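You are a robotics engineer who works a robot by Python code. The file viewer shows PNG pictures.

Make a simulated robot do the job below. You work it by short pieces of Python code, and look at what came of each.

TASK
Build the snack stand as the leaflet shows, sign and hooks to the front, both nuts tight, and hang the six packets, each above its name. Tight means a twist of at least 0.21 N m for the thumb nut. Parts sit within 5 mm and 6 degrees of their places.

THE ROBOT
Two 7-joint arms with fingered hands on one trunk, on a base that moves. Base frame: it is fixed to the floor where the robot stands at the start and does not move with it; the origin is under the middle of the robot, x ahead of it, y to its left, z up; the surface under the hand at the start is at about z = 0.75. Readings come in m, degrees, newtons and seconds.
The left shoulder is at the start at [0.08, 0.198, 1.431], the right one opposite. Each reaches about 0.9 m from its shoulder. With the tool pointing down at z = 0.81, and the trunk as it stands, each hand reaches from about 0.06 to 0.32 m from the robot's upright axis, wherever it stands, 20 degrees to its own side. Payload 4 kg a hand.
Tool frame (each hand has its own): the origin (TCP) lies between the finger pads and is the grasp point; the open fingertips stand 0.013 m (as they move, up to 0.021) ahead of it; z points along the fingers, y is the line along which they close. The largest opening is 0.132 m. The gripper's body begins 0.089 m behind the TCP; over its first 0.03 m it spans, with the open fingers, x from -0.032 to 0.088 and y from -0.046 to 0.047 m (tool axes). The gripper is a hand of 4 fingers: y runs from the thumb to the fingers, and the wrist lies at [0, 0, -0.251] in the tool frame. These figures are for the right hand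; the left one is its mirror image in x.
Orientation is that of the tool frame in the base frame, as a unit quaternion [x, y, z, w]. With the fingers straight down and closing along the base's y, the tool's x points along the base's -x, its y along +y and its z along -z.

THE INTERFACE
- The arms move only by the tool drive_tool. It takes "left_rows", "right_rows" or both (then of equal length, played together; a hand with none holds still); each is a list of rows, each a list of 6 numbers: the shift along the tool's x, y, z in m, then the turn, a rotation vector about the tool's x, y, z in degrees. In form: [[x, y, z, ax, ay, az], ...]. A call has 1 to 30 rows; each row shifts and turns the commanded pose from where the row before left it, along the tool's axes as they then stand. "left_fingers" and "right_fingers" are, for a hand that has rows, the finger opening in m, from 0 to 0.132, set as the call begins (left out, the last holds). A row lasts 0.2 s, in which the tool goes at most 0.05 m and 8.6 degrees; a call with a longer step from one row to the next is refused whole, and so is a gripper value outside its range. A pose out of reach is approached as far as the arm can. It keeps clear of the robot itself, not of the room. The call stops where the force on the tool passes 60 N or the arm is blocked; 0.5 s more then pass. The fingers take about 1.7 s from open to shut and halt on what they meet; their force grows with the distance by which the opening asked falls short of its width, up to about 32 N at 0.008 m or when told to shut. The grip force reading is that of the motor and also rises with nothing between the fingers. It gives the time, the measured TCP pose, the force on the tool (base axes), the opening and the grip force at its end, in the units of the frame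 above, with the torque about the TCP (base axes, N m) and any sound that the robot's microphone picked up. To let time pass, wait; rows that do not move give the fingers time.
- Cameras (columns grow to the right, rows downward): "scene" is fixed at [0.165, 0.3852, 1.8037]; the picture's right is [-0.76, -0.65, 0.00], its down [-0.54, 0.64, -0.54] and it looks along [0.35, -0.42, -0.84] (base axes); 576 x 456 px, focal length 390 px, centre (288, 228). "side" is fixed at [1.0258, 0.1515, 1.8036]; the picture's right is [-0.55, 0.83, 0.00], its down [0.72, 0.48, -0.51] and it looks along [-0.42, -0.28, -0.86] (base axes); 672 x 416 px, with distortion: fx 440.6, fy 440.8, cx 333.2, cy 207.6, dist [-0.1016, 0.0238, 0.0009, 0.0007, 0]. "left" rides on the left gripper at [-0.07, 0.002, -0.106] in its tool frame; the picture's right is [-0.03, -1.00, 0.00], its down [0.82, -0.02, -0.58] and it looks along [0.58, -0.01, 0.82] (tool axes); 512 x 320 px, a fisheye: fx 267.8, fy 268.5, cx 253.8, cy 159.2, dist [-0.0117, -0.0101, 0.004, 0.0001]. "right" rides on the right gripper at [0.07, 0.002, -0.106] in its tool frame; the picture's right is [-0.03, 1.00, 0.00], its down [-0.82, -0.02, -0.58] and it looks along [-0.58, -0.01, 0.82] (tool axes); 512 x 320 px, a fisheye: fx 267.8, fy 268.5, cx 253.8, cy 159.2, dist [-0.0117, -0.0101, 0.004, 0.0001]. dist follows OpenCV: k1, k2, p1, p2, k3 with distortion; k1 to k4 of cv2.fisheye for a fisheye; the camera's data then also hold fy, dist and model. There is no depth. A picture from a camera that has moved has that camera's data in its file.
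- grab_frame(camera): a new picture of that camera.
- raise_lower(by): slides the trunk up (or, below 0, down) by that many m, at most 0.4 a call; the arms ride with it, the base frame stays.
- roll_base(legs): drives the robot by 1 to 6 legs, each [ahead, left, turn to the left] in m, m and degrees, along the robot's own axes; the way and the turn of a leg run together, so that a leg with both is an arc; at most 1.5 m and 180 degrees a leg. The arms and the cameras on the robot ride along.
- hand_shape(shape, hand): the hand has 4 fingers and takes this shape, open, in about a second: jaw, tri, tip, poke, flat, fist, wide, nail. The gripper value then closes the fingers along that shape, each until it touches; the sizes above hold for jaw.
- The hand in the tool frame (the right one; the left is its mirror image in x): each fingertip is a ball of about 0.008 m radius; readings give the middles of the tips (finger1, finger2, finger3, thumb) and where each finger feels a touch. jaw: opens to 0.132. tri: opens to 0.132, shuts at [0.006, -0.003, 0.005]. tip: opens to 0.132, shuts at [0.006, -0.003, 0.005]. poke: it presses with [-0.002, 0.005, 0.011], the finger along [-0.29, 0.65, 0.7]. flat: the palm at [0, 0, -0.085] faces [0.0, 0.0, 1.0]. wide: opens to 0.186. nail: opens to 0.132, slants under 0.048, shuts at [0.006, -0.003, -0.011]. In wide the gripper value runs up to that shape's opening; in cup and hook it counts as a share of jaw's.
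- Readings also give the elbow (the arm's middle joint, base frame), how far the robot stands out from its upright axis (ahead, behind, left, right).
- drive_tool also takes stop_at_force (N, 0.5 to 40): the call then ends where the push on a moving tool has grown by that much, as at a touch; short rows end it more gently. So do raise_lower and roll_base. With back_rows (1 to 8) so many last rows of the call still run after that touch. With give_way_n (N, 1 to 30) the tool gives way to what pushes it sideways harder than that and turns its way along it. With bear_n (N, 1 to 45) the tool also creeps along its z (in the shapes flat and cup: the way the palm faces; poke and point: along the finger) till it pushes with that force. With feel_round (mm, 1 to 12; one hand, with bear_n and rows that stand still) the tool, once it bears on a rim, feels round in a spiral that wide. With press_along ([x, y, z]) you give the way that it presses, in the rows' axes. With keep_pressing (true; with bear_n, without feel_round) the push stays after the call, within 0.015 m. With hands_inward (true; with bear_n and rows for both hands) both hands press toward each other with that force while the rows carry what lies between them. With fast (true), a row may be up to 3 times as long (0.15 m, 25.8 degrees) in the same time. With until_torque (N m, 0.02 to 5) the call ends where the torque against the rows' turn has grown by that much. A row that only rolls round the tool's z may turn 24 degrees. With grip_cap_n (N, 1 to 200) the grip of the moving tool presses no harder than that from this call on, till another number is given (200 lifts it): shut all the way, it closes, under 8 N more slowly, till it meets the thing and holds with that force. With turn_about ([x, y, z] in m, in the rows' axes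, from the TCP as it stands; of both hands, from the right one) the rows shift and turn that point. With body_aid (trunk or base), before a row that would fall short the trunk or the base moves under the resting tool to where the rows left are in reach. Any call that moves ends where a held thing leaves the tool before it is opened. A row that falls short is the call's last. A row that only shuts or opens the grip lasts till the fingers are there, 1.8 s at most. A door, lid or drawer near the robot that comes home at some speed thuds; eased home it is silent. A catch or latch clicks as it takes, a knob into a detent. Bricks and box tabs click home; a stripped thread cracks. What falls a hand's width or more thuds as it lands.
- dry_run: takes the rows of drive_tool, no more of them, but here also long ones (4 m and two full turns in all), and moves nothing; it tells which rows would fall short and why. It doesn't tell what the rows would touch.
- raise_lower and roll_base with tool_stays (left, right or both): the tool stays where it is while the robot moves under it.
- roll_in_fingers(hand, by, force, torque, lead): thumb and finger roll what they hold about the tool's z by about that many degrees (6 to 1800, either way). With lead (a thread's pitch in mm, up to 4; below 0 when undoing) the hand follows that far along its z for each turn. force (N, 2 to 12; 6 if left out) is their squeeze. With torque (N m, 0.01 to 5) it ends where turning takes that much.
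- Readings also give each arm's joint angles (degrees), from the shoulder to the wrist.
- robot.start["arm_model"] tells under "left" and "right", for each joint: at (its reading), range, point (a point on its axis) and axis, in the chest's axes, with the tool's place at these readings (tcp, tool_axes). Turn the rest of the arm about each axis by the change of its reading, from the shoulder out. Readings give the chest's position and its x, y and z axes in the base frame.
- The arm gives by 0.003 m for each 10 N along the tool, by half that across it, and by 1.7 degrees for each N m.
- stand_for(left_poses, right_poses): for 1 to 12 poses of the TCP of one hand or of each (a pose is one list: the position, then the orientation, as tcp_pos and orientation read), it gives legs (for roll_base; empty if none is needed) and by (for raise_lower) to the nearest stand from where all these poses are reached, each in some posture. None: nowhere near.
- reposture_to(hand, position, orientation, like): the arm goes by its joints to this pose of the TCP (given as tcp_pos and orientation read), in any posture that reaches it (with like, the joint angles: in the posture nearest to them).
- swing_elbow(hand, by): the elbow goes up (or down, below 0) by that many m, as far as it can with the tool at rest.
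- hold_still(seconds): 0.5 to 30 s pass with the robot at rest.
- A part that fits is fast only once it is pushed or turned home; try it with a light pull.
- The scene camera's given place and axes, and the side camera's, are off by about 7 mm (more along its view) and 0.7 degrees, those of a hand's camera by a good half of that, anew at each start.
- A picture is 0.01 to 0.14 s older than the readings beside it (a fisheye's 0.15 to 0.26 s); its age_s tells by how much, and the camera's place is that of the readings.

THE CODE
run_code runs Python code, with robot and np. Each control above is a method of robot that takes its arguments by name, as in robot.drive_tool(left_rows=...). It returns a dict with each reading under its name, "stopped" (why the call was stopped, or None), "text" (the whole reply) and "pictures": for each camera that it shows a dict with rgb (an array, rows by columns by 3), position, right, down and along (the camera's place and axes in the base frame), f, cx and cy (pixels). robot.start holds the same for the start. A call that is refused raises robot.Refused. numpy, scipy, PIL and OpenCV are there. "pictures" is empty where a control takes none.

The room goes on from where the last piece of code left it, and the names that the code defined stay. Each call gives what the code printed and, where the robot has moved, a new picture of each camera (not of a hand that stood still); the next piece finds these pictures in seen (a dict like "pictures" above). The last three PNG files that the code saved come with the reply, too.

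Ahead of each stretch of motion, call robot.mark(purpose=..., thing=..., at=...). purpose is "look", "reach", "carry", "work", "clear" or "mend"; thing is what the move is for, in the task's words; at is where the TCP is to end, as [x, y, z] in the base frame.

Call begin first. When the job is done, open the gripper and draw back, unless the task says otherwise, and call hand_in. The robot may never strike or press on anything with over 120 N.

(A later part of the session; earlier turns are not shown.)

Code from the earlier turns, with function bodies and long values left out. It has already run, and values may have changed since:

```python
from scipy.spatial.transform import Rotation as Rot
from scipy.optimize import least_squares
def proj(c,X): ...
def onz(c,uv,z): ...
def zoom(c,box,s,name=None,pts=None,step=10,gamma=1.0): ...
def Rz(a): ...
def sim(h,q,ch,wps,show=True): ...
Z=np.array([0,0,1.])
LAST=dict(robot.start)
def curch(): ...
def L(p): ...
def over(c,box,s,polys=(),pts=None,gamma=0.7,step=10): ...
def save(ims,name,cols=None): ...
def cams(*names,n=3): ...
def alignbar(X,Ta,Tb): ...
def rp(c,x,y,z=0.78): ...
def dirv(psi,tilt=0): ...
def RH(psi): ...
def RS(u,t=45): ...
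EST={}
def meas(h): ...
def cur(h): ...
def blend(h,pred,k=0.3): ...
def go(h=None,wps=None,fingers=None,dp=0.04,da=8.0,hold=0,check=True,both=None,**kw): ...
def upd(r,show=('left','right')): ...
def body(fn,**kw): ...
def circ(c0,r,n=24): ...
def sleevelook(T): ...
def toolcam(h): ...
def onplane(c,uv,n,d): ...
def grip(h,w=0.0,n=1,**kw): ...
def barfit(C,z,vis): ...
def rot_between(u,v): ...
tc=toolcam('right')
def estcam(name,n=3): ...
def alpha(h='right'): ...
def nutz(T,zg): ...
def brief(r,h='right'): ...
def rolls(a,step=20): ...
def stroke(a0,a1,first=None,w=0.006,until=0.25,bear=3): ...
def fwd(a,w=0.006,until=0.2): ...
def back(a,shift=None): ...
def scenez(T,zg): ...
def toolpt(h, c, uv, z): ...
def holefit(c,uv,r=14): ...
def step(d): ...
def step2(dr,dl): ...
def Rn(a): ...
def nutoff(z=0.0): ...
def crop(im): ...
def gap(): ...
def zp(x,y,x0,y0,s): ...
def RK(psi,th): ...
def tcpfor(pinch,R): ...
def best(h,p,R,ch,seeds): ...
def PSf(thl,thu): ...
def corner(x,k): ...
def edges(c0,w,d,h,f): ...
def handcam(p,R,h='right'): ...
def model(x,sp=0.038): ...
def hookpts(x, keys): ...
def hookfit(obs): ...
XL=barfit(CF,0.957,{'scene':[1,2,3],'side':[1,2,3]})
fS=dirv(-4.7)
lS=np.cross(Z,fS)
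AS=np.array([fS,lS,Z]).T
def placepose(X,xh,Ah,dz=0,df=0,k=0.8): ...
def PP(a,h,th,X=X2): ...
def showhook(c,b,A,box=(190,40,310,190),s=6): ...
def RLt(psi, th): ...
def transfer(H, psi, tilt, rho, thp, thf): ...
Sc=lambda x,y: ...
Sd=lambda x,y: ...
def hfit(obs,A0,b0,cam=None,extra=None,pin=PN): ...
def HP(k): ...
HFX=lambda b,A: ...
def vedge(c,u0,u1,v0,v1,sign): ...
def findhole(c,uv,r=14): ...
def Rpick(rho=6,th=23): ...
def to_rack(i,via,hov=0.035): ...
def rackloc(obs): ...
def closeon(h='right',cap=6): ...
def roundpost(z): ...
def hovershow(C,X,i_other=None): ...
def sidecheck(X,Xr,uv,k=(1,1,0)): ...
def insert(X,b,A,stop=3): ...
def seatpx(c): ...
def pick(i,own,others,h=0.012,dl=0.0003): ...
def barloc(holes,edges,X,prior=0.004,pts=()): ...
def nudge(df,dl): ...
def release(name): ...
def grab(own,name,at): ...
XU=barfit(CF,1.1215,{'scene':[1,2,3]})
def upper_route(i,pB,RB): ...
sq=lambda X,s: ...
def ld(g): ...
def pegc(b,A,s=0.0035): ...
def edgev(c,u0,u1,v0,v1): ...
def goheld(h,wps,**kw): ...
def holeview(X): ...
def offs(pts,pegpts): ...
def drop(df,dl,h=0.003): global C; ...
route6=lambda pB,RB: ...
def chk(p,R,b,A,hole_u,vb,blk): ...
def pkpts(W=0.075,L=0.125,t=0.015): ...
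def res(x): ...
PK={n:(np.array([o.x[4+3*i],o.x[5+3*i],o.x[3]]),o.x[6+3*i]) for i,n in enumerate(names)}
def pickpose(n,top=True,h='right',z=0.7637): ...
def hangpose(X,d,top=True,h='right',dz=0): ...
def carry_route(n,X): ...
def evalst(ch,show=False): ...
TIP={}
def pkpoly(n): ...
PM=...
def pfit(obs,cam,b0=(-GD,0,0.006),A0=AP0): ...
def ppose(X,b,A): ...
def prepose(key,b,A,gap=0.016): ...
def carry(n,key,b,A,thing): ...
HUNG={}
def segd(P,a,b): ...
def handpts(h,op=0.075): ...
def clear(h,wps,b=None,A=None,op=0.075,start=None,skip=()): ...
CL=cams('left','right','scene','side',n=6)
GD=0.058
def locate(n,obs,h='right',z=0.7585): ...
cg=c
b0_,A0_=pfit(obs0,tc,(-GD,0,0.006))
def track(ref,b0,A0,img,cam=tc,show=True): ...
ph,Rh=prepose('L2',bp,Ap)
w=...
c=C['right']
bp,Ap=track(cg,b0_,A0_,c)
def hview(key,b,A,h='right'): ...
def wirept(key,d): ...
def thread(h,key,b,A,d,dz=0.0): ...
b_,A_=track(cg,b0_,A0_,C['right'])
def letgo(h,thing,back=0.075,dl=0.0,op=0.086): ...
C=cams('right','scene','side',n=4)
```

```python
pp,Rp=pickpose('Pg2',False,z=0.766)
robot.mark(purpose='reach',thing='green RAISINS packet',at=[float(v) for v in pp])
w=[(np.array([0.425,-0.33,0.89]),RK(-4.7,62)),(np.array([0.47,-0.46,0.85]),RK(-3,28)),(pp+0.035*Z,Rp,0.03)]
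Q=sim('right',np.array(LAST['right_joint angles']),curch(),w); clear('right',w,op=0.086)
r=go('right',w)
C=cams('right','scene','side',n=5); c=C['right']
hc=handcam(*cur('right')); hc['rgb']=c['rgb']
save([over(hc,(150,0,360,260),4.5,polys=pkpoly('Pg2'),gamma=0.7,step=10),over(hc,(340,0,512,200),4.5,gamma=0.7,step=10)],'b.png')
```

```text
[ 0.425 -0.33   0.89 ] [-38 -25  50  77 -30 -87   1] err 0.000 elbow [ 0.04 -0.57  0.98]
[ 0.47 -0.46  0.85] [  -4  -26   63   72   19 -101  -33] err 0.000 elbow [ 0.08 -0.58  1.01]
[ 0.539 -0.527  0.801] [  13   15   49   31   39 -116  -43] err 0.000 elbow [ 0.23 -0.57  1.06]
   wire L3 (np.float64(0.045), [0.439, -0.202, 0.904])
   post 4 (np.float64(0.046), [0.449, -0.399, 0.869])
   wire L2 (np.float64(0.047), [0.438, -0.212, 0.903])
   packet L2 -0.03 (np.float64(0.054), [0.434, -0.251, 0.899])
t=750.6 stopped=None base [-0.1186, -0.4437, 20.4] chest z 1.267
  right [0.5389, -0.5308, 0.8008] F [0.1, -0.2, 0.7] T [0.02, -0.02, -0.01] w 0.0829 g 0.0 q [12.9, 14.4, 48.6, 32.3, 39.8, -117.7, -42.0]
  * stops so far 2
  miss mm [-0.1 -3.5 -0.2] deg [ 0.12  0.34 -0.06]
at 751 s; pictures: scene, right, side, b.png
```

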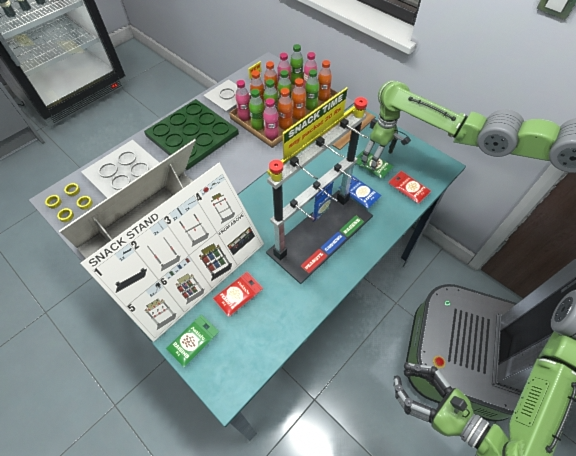

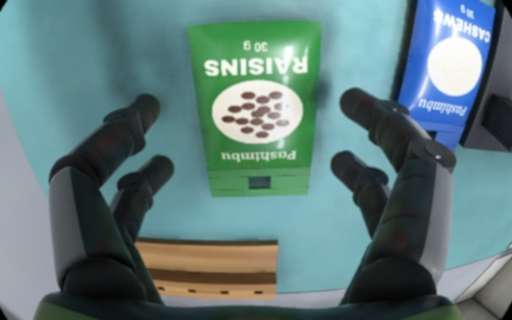

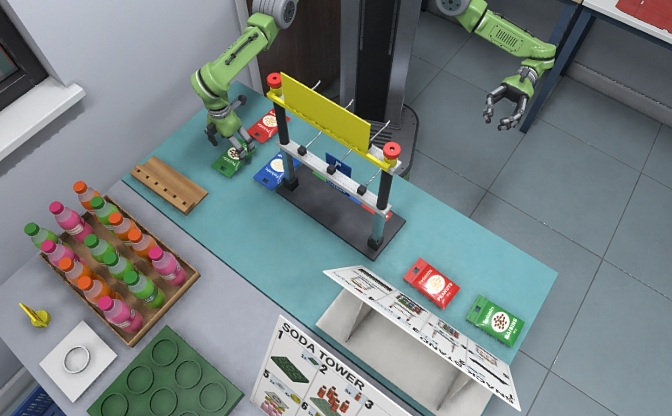

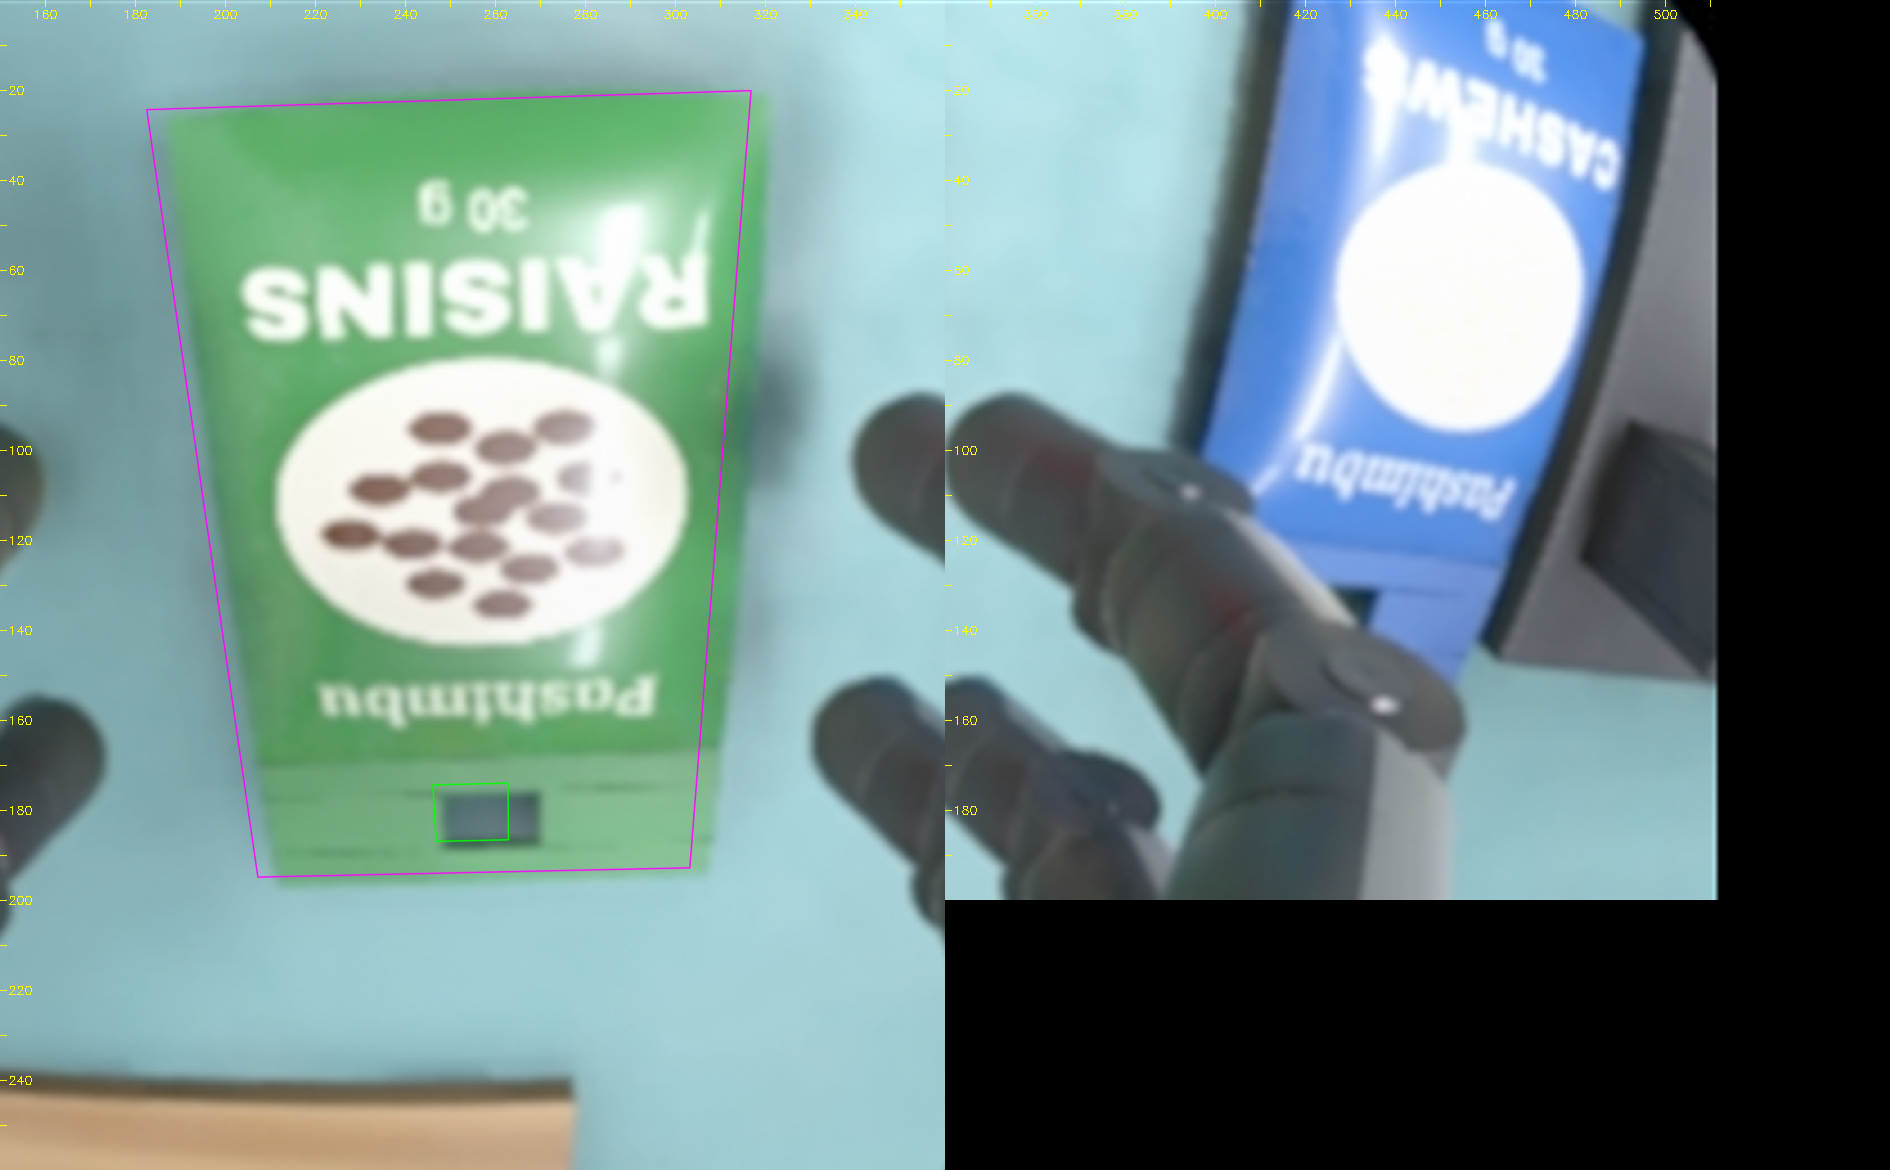

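```python
cPb1=hc; CPb1=C
locate('Pg2',{'TR':(211.5,196.7),'TL':(307,194.3),'HR':(206.8,170.5),'HL':(309.7,166.7),'BR':(186.7,25.2),'BL':(321,21),'hBR':(247.6,176),'hBL':(270,175.6),'hTR':(248,188.8),'hTL':(269.7,188.2)})
def take(n,h='right',top=False,cap=10):
    global C
    pp,Rp=pickpose(n,top,h,z=0.766)
    r=go(h,[(pp+0.016*Z,Rp,0.02),(pp,Rp,0.008)],fingers=0.083)
    r=upd(robot.drive_tool(**{h+'_rows':[[0.]*6]*5},bear_n=5),(h,))
    r=upd(robot.drive_tool(**{h+'_rows':[[0.]*6]*5,h+'_fingers':0.0},grip_cap_n=cap),(h,)); EST.pop(h,None)
    ref=cams(h,n=3)[h]
    save([over(ref,(130,0,380,260),4,gamma=0.7,step=10)],'b.png'); return ref
cg=take('Pg2')
```

```text
shift mm [1.2 3.  0.7] yaw -0.4 res 0.82
t=752.0 stopped=None base [-0.1186, -0.4437, 20.4] chest z 1.2675
  right [0.5393, -0.526, 0.7662] F [-0.1, -0.7, -0.6] T [0.0, 0.01, 0.0] w 0.0844 g 0.1 q [12.3, 16.7, 42.2, 31.7, 35.7, -110.3, -45.2]
  * stops so far 2
  miss mm [-0.8 -1.4  0.2] deg [ 0.   0.  -0.4]
t=753.3 stopped=None base [-0.1187, -0.4437, 20.4] chest z 1.2679
  right [0.5391, -0.5242, 0.7641] F [-0.71, 0.25, 3.78] T [-0.03, -0.06, 0.08] w 0.083 g 0.0 q [12.2, 17.2, 41.5, 31.5, 35.3, -109.4, -45.6]
  * right_touch [[0.02, 0.0517, 0.0141], [-0.0159, 0.052, 0.0135], [-0.0168, -0.0519, 0.0139], None]
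  * stops so far 2
t=755.5 stopped=None base [-0.1186, -0.4437, 20.4] chest z 1.2684
  right [0.5393, -0.5244, 0.7641] F [0.18, 0.29, 4.5] T [0.08, 0.0, -0.02] w 0.0685 g 10.2 q [12.2, 17.1, 41.6, 31.6, 35.5, -109.5, -45.6]
  * right_touch [[0.0191, 0.0382, 0.0057], [-0.0174, 0.037, 0.0064], [-0.0182, -0.0392, 0.0055], [0.018, -0.0372, 0.0059]]
  * stops so far 2
at 756 s; pictures: scene, right, side, b.png
```

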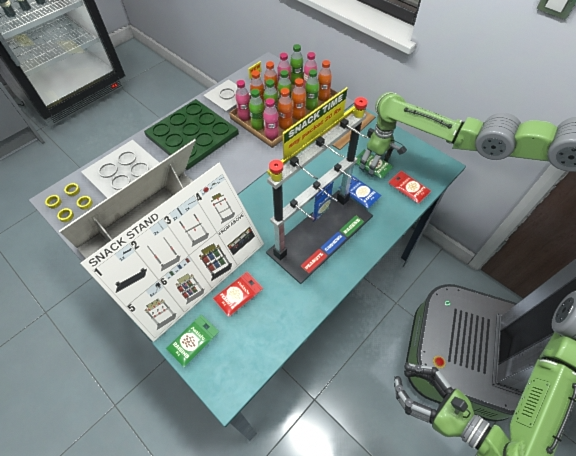

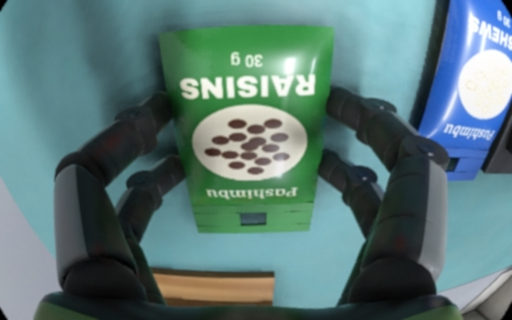

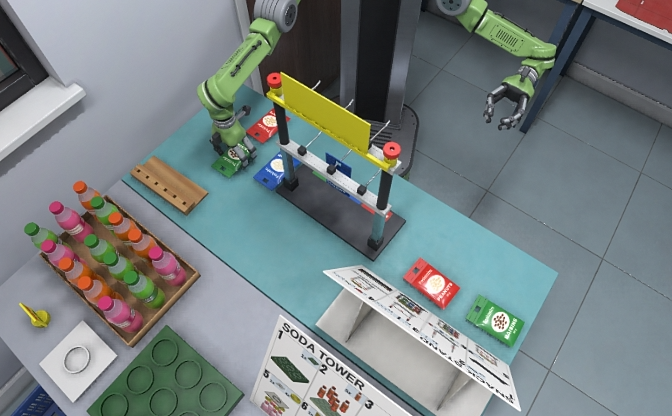

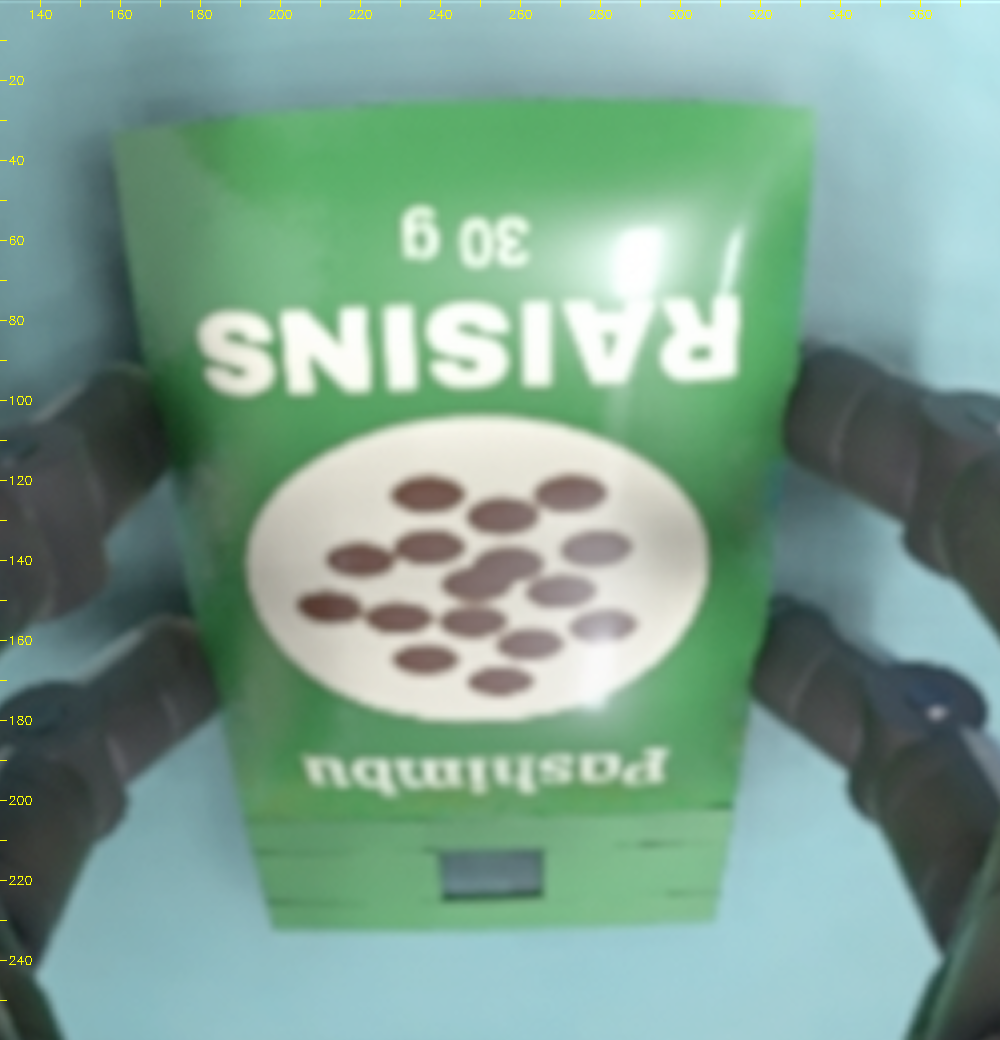

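```python
b0_,A0_=pfit({'TR':(198,232.3),'TL':(308.7,230),'HR':(191,205.7),'HL':(313,201.8),'BR':(158,32.5),'BL':(334,27),'hBR':(240,212.8),'hBL':(266,212.2),'hTR':(240.5,225.2),'hTL':(266,224.5)},tc,(-GD,0,0.006))
ph,Rh=prepose('L3',b0_,A0_); p,R=cur('right')
robot.mark(purpose='carry',thing='green RAISINS packet',at=[float(v) for v in ppose(wirept('L3',0.048),b0_,A0_)[0]])
w=[(p+0.014*Z,R,0.007),(np.array([0.525,-0.512,0.808]),RK(-2,20),0.012),(np.array([0.49,-0.47,0.835]),RK(-4,35),0.02),(np.array([0.435,-0.39,0.87]),RK(-4.7,56),0.026),(ph-0.03*fS-0.04*lS-0.01*Z,RK(-4.7,80),0.026),(ph,Rh,0.014)]
Q=sim('right',np.array(LAST['right_joint angles']),curch(),w); clear('right',w,b0_,A0_)
def shifted(h,ref,b,A):
    b1,A1=track(ref,b,A,cams(h,n=2)[h],toolcam(h)); return np.linalg.norm(b1-b)>0.0012 or np.degrees(np.linalg.norm(Rot.from_matrix(A1@A.T).as_rotvec()))>1.5
r=goheld('right',w[:2],da=6); assert r['stopped'] is None and not shifted('right',cg,b0_,A0_)
r=goheld('right',w[2:],da=6)
C=cams('right','scene','side',n=5); bp,Ap=track(cg,b0_,A0_,C['right']); hview('L3',bp,Ap)
```

```text
hole in tool mm [-57.2  -0.2   4.3] rot [0.8 0.  0.1] res 0.82
[ 0.539 -0.524  0.778] [  12   17   44   32   37 -112  -45] err 0.000 elbow [ 0.24 -0.57  1.06]
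[ 0.525 -0.512  0.808] [   8  -10   56   57   26 -100  -45] err 0.000 elbow [ 0.14 -0.57  1.01]
[ 0.49  -0.47   0.835] [ -3 -26  57  74  10 -89 -36] err 0.000 elbow [ 0.07 -0.58  0.99]
[ 0.435 -0.39   0.87 ] [-28 -33  52  83 -22 -81 -10] err 0.000 elbow [ 0.02 -0.6   0.98]
[ 0.414 -0.298  0.906] [-46 -18  41  71 -54 -85  18] err 0.000 elbow [ 0.04 -0.56  0.97]
[ 0.447 -0.26   0.916] [-44  -6  33  60 -68 -81  26] err 0.000 elbow [ 0.07 -0.52  0.97]
   wire L3 (np.float64(0.011), [0.447, -0.26, 0.916])
   post 4 (np.float64(0.045), [0.44, -0.397, 0.867])
   packet L2 -0.03 (np.float64(0.046), [0.447, -0.26, 0.916])
   wire L2 (np.float64(0.047), [0.447, -0.26, 0.916])
t=757.3 stopped=None base [-0.1186, -0.4437, 20.4] chest z 1.2684
  right [0.5261, -0.5122, 0.8053] F [0.5, 0.5, -0.4] T [0.01, -0.02, 0.03] w 0.0685 g 9.8 q [8.0, -9.8, 55.6, 56.9, 25.9, -100.4, -45.2]
  * right_touch [[0.0179, 0.0357, 0.0052], [-0.018, 0.0359, 0.0044], [-0.0183, -0.0379, 0.0052], [0.0184, -0.0376, 0.005]]
  * stops so far 2
  miss mm [ 1.1 -0.2 -2.7] deg [-0.42  0.08  0.41]
   moved mm [-0.02 -0.13  0.12] deg [ 0.06 -0.04 -0.02]
t=761.4 stopped=None base [-0.1186, -0.4437, 20.4] chest z 1.2679
  right [0.4475, -0.2615, 0.9123] F [0.6, 0.0, 0.0] T [0.0, 0.0, 0.0] w 0.0684 g 10.0 q [-44.0, -6.3, 32.9, 60.4, -68.0, -80.6, 25.9]
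  * right_touch [[0.0182, 0.036, 0.0052], [-0.0182, 0.0363, 0.0051], [-0.0184, -0.0382, 0.0048], [0.0182, -0.0381, 0.0053]]
  * stops so far 2
  miss mm [ 0.2 -1.4 -3.5] deg [-0.16  0.29  0.29]
   moved mm [ 0.04 -0.26  0.42] deg [0.12 0.09 0.  ]
hole - tip (f,l,z) mm [-14.9  -1.4  -3.5]
at 761 s; pictures: scene, right, side, b.png
```

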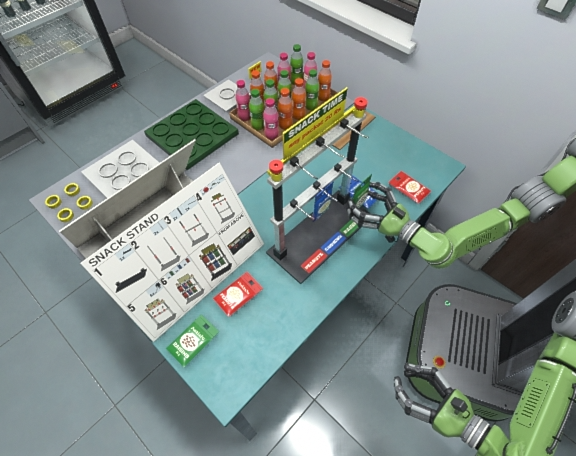

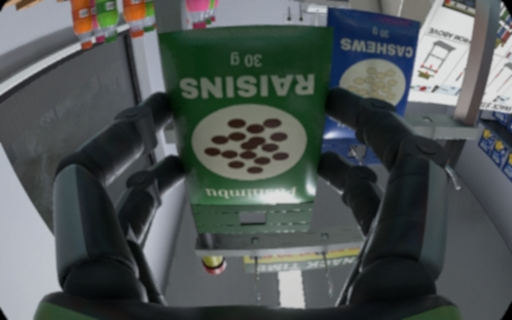

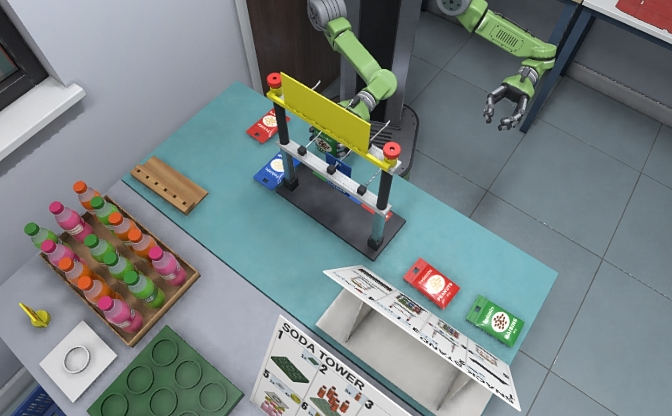

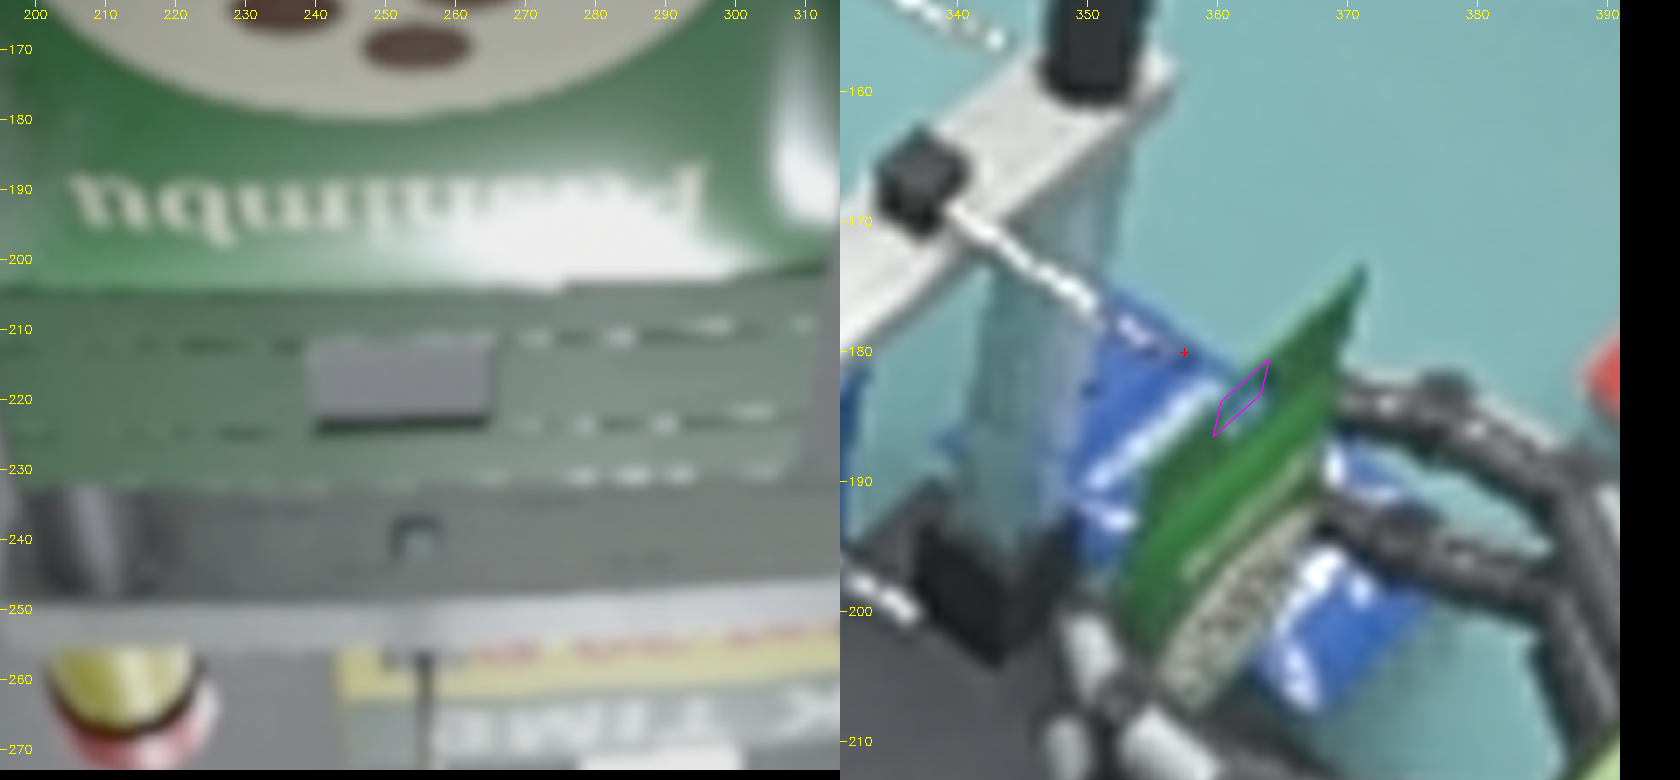

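```python
EST.pop('right',None)
def thread(h,key,b,A,d,dz=0.0):
    off=dz*Z
    w=[(*ppose(wirept(key,0.073)-0.008*fS+off,b,A),0.005),(*ppose(wirept(key,0.073)+off,b,A),0.004),(*ppose(wirept(key,0.060)+off,b,A),0.004),(*ppose(wirept(key,d+0.005)+off-0.001*Z,b,A),0.005),(*ppose(wirept(key,d)+off-0.002*Z,b,A),0.003)]
    return goheld(h,w,stop_at_force=2)
r=thread('right','L3',bp,Ap,0.047)
C=cams('right','scene','side',n=5); b_,A_=track(cg,b0_,A0_,C['right']); hview('L3',b_,A_)
```

```text
t=764.3 stopped=None base [-0.1186, -0.4437, 20.4] chest z 1.2679
  right [0.4869, -0.2625, 0.9101] F [0.6, -0.2, -0.5] T [0.02, 0.02, 0.0] w 0.0684 g 10.0 q [-38.9, -1.1, 30.4, 55.9, -71.5, -75.0, 26.5]
  * right_touch [[0.0176, 0.0358, 0.0047], [-0.018, 0.0362, 0.0051], [-0.0176, -0.0387, 0.0053], [0.0179, -0.0384, 0.0048]]
  * stops so far 2
  miss mm [-1.9  0.9  1.1] deg [ 0.16  0.04 -0.47]
   moved mm [ 0.06 -0.27  0.4 ] deg [0.17 0.17 0.02]
hole - tip (f,l,z) mm [24.2  0.4 -5.7]
at 764 s; pictures: scene, right, side, b.png
```

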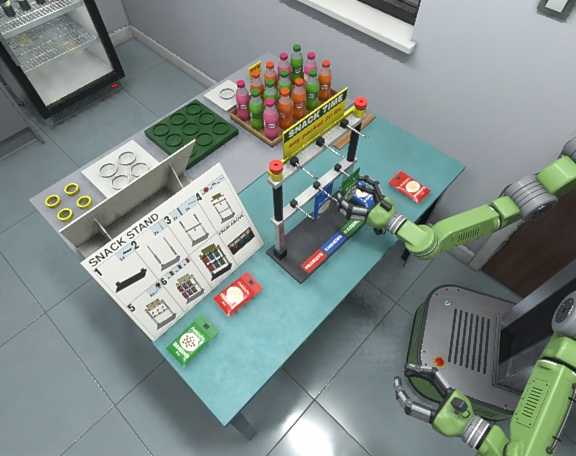

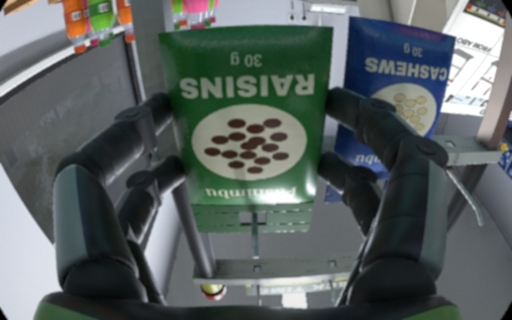

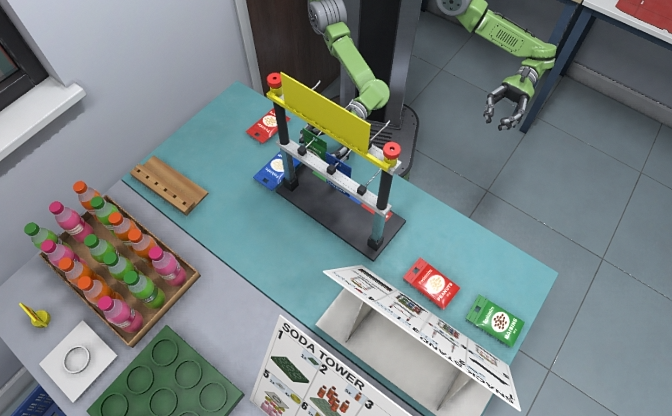

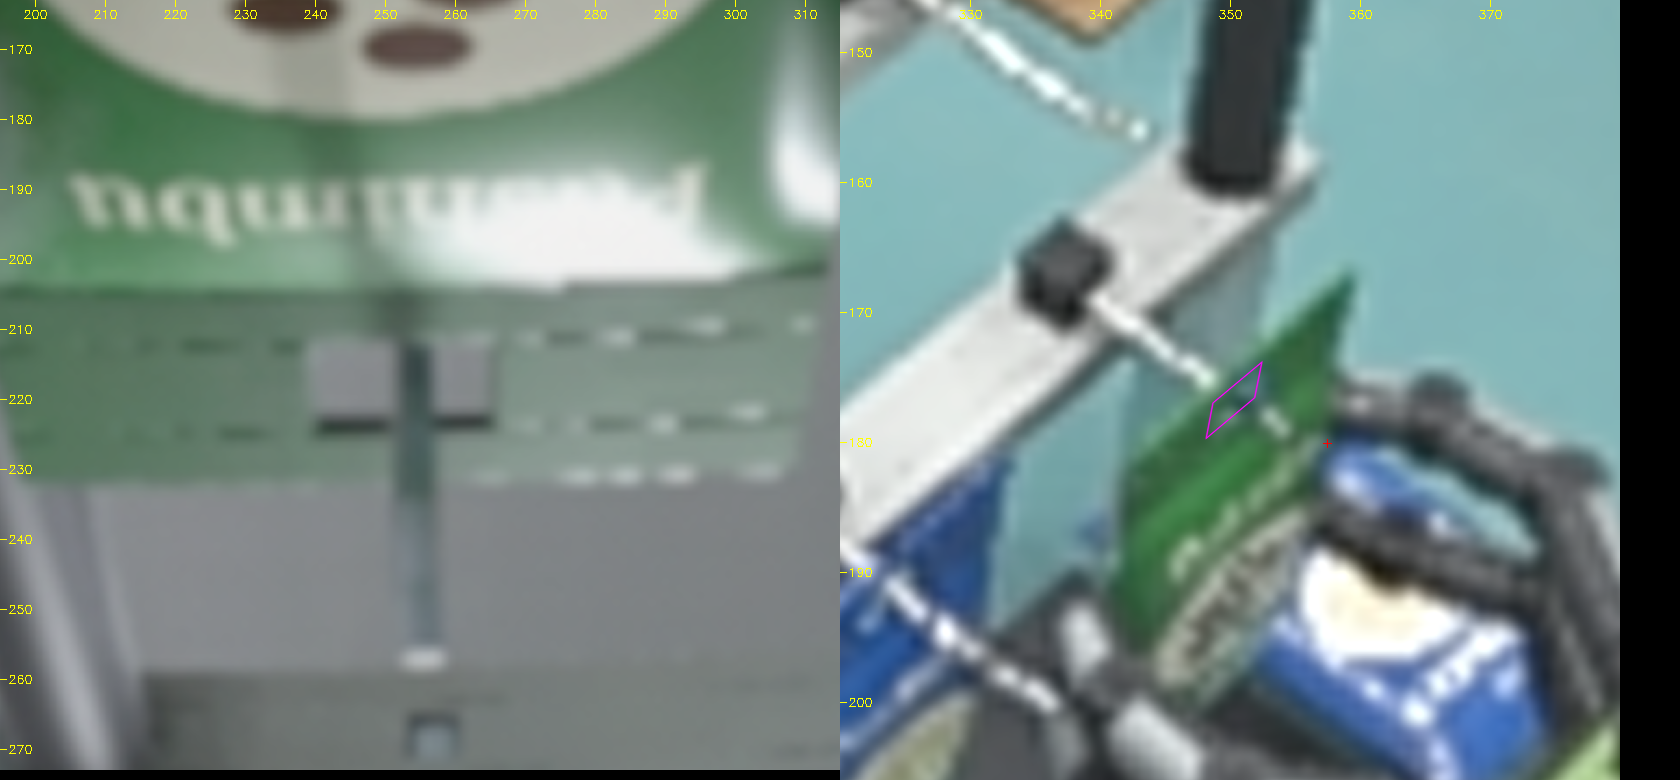

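```python
r=letgo('right','green RAISINS packet',back=0.065,dl=0.0005,op=0.085)
HUNG['L3']=wirept('L3',0.048)-0.005*Z
C=cams('right','scene','side',n=4)
save([over(C['right'],(150,0,420,220),3.5,gamma=0.7,step=20),zoom(C['side'],(240,140,310,205),14)],'b.png')
save([zoom(CPb1['scene'],(330,165,390,225),14),zoom(CL['right'],(210,0,400,140),5.5,gamma=0.6)],'c.png')
```

```text
t=766.1 stopped=None base [-0.1186, -0.4437, 20.4] chest z 1.2679
  right [0.4226, -0.2585, 0.9093] F [-0.1, 0.4, 0.6] T [0.01, -0.02, -0.01] w 0.0834 g 0.1 q [-47.6, -6.4, 31.8, 60.9, -66.4, -85.7, 29.0]
  * stops so far 2
  miss mm [-0.8 -0.3  1.1] deg [ 0.11  0.03 -0.17]
at 766 s; pictures: scene, right, side, b.png
```

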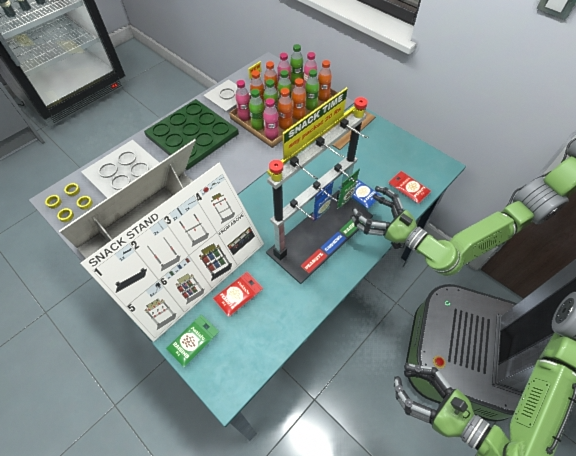

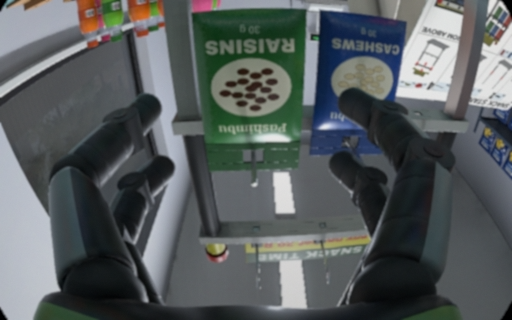

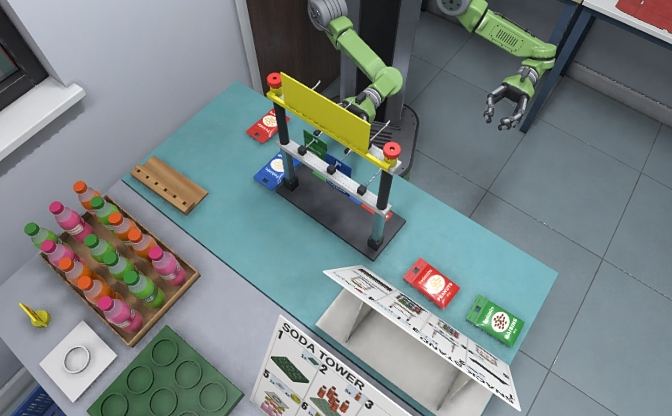

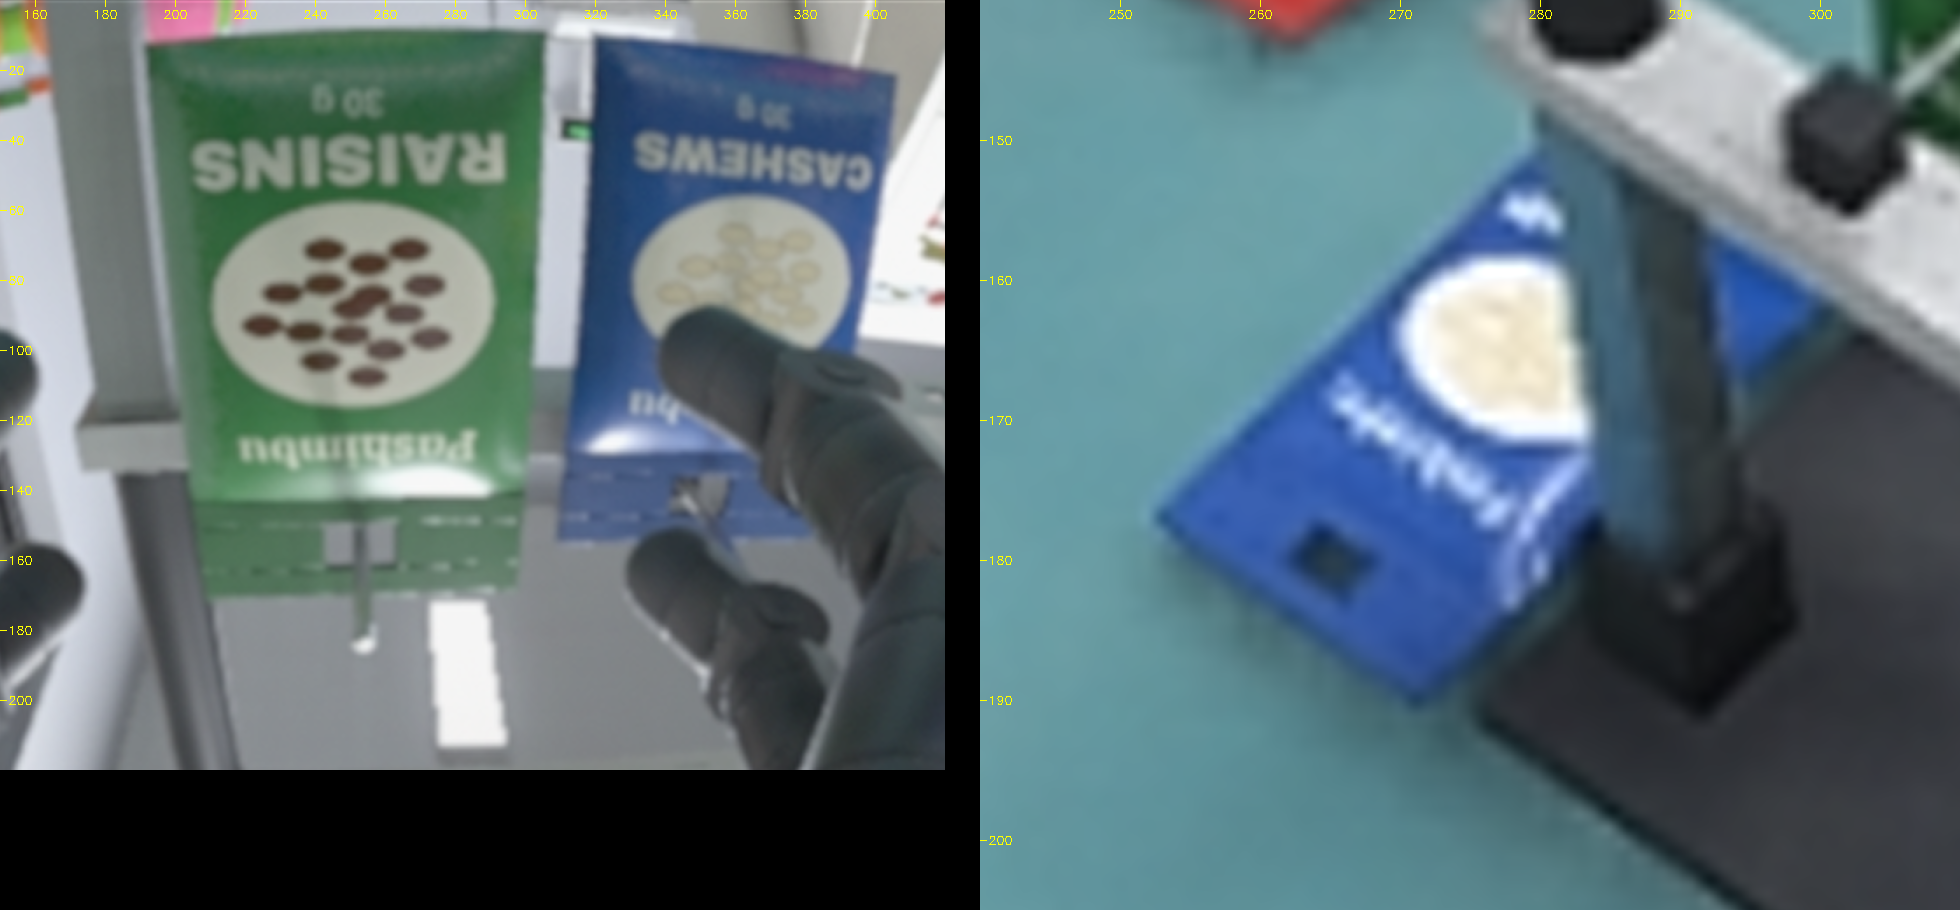

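```python
PM['h']=(0,0)
ob=[(C['side'],'TR',(252.3,176.8)),(C['side'],'TL',(271.3,190.3)),(C['side'],'h',(265,180.2)),(CL['right'],'BR',(220.5,15.5)),(CL['right'],'BL',(326.5,8.3)),(CL['right'],'TR',(244.7,126.5)),(CL['right'],'h',(280.3,115)),(CL['scene'],'BR',(381.3,195.3))]
o=least_squares(lambda x:np.concatenate([proj(c_,np.r_[x[:2],0.7585]+Rz(x[2])@np.array(PM[k]+(0,)))[0]-uv for c_,k,uv in ob]),[0.56,-0.40,-5],x_scale=[.001,.001,1]); print(o.x,np.round(o.fun,1))
PK['Pb1']=(np.r_[o.x[:2],0.7585],o.x[2]); P0,yaw=PK['Pb1']; loc=lambda P:np.round((P-P0)@Rz(yaw)*1000,1)
for z in (0.756,0.758,0.760): print(z,'plate corners',loc(onz(C['side'],np.array([(275.3,190.3)]),z)[0]),loc(onz(CL['scene'],np.array([(372.7,215.0)]),z)[0]), loc(onz(CL['right'],np.array([(343,5),(335,85)]),z)).tolist(), loc(onz(cPb1,np.array([(503,15),(463,146)]),z)).tolist())
print('post',loc(XU[4]),'socket',loc(onz(CL['right'],np.array([(343.5,77)]),0.758)))
print('plate bottom edge',loc(onz(cPb1,np.array([(459,143)]),0.750)))
print('red',loc(PK['Pr2'][0]+pkpts(0.0742,0.1254,0.0136)@Rz(PK['Pr2'][1]).T).tolist())
```

```text
[ 0.56129965 -0.39894207 -4.45408803] [-0.3 -0.3 -0.1 -0.2 -0.2 -0.1  0.3  0.7 -0.2  0.4 -0.  -1.   0.2 -1.   0.3 -0.3]
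0.756 plate corners [ 6.2 45.4 -2.5] [-140.6   47.    -2.5] [[-114.2, 49.8, -2.5], [-33.2, 51.2, -2.5]] [[-111.4, 55.4, -2.5], [7.7, 53.5, -2.5]]
0.758 plate corners [ 7.  46.4 -0.5] [-141.2   48.3   -0.5] [[-115.2, 49.1, -0.5], [-35.1, 50.6, -0.5]] [[-111.0, 52.9, -0.5], [6.5, 51.1, -0.5]]
0.76 plate corners [ 7.8 47.5  1.5] [-141.8   49.7    1.5] [[-116.2, 48.5, 1.5], [-37.0, 49.9, 1.5]] [[-110.6, 50.5, 1.5], [5.3, 48.7, 1.5]]
post [-31.8  72.4 363.7] socket [[-44.6  57.3  -0.5]]
plate bottom edge [[ 8.4 53.3 -8.5]]
red [[-107.4, -133.9, -0.1], [-93.3, -97.0, -0.1], [-94.4, -171.1, -0.1], [-218.7, -95.1, -0.1], [-219.8, -169.3, -0.1]]
at 766 s; pictures: none, as the robot has not moved
```

```python
Rq=RK(yaw,0); W_=lambda x,y,z:np.r_[(P0+Rz(yaw)@np.array([x,y,0]))[:2],z]
robot.mark(purpose='mend',thing='blue CASHEWS packet',at=[float(v) for v in W_(-0.078,-0.042,0.7755)])
w=[(np.array([0.415,-0.37,0.885]),RK(-4.7,55)),(np.array([0.455,-0.415,0.835]),RK(-4.7,18)),(W_(-0.078,-0.008,0.797),Rq,0.022)]
Q=sim('right',np.array(LAST['right_joint angles']),curch(),w); clear('right',w+[(W_(-0.078,-0.006,0.7755),Rq)],op=0.078)
r=go('right',w,fingers=0.078)
C=cams('right',n=4); hc=handcam(*cur('right')); hc['rgb']=C['right']['rgb']
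tips=np.array([W_(-0.078+a,-0.006+b,0.76) for a in(-0.018,0.018) for b in (-0.047,0.047)])
save([over(hc,(150,0,450,280),4,polys=pkpoly('Pb1'),pts=tips,gamma=0.6,step=20)],'b.png')
```

```text
[ 0.415 -0.37   0.885] [-33 -32  53  85 -20 -89  -6] err 0.000 elbow [ 0.03 -0.6   0.98]
[ 0.455 -0.415  0.835] [  -8  -16   62   62   27 -113  -21] err 0.000 elbow [ 0.11 -0.55  1.02]
[ 0.483 -0.401  0.797] [  -3   10   51   36   40 -118  -22] err 0.000 elbow [ 0.2  -0.52  1.05]
   post 4 (np.float64(0.009), [0.483, -0.399, 0.776])
   bar L (np.float64(0.017), [0.483, -0.4, 0.783])
   packet L3 -0.03 (np.float64(0.038), [0.475, -0.405, 0.808])
   packet L3 0.00 (np.float64(0.042), [0.42, -0.305, 0.899])
t=769.2 stopped=None base [-0.1186, -0.4437, 20.4] chest z 1.2673
  right [0.484, -0.4009, 0.7975] F [0.3, 0.0, 0.3] T [0.03, 0.0, -0.01] w 0.0783 g 0.1 q [-3.1, 8.8, 51.7, 36.2, 40.5, -119.3, -21.4]
  * stops so far 2
  miss mm [ 1.1 -0.   0.5] deg [-0.11  0.23 -0.02]
at 769 s; pictures: scene, right, side, b.png
```

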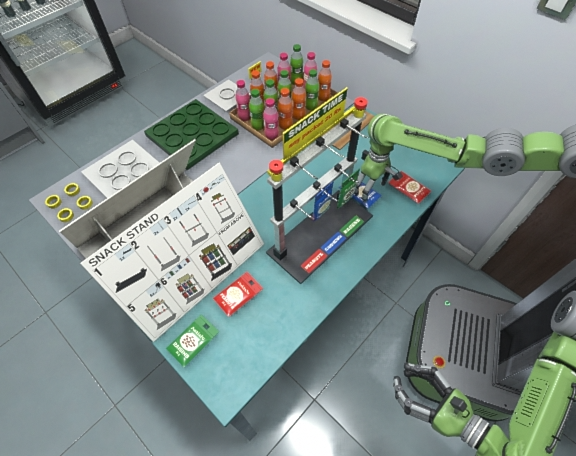

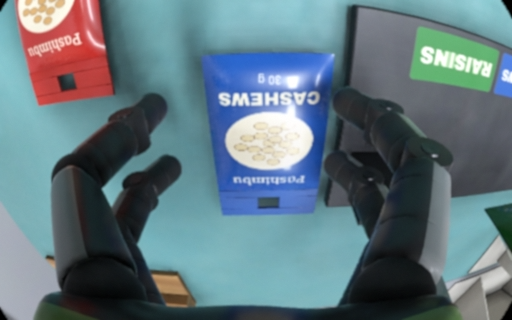

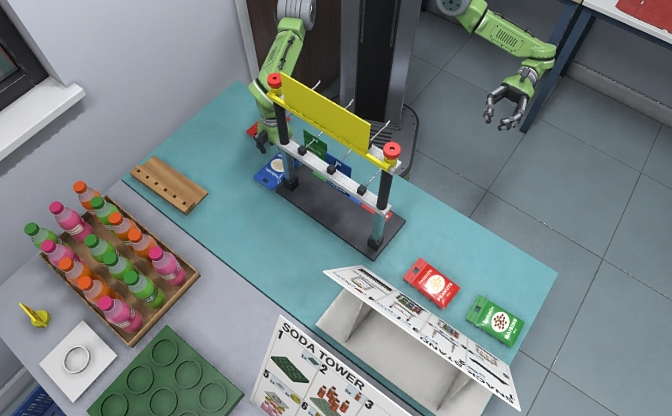

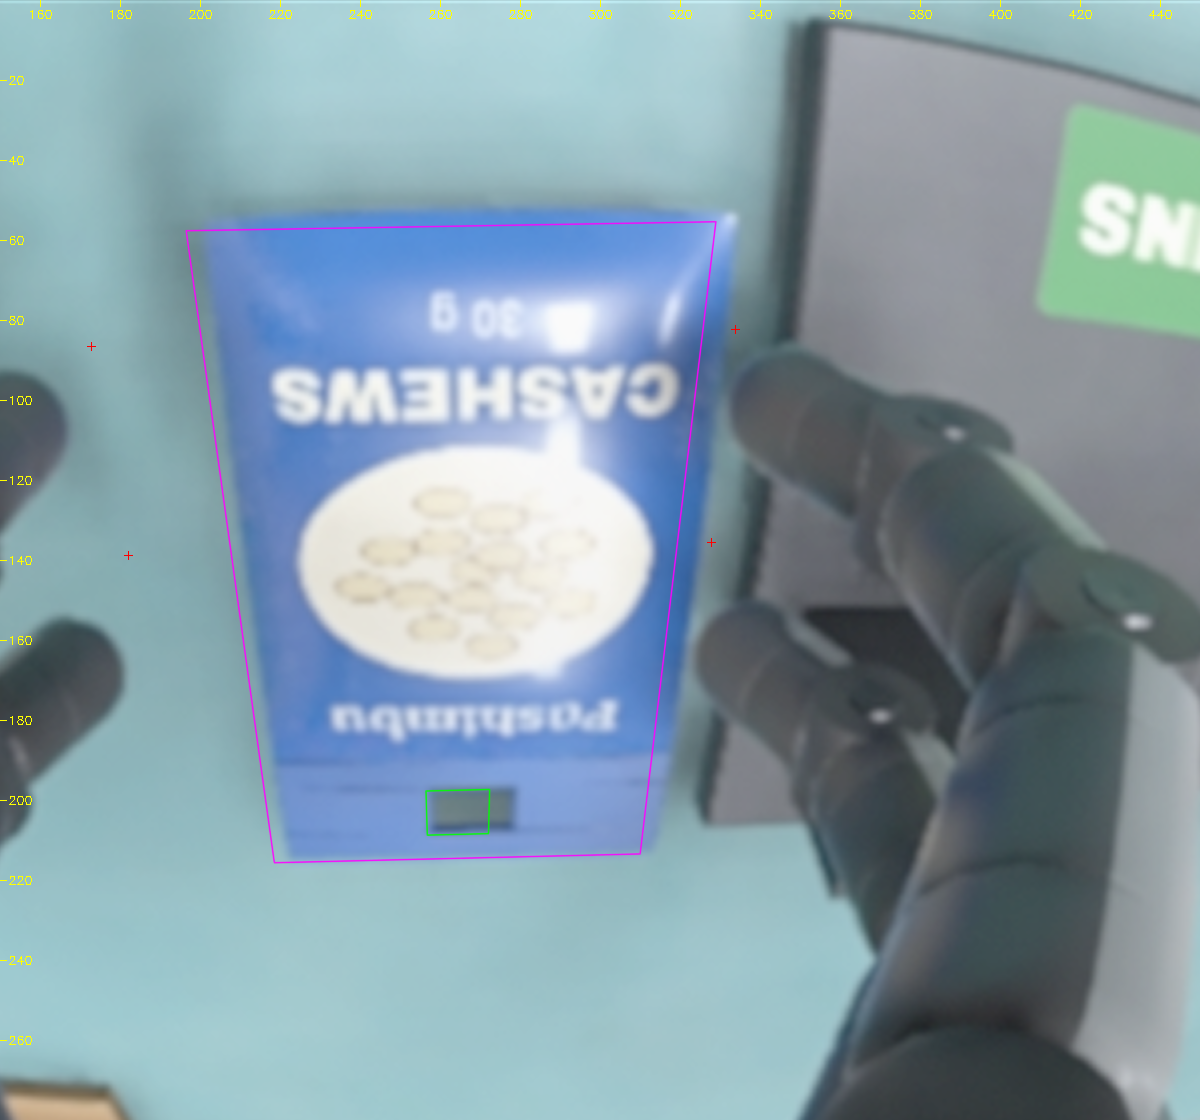

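```python
w=[(W_(-0.079,-0.004,0.781),Rq,0.005),(W_(-0.079,-0.004,0.7748),Rq,0.004),(W_(-0.079,-0.014,0.7735),Rq,0.004),(W_(-0.079,-0.037,0.7725),Rq,0.005)]
r=go('right',w,stop_at_force=4)
C=cams('right',n=4); hc=handcam(*cur('right')); hc['rgb']=C['right']['rgb']
save([over(hc,(130,20,450,290),4,gamma=0.6,step=10)],'b.png')
```

```text
t=772.7 stopped=None base [-0.1186, -0.4437, 20.4] chest z 1.2675
  right [0.4793, -0.43, 0.7724] F [0.0, -0.3, 0.4] T [0.02, -0.06, -0.04] w 0.0785 g 0.0 q [-0.1, 5.1, 50.7, 38.9, 38.7, -116.0, -26.3]
  * right_touch [None, [-0.0189, 0.0425, 0.0099], None, None]
  * stops so far 2
  miss mm [-0.4 -0.3 -0.1] deg [-0.   -0.11  0.1 ]
at 773 s; pictures: scene, right, side, b.png
```

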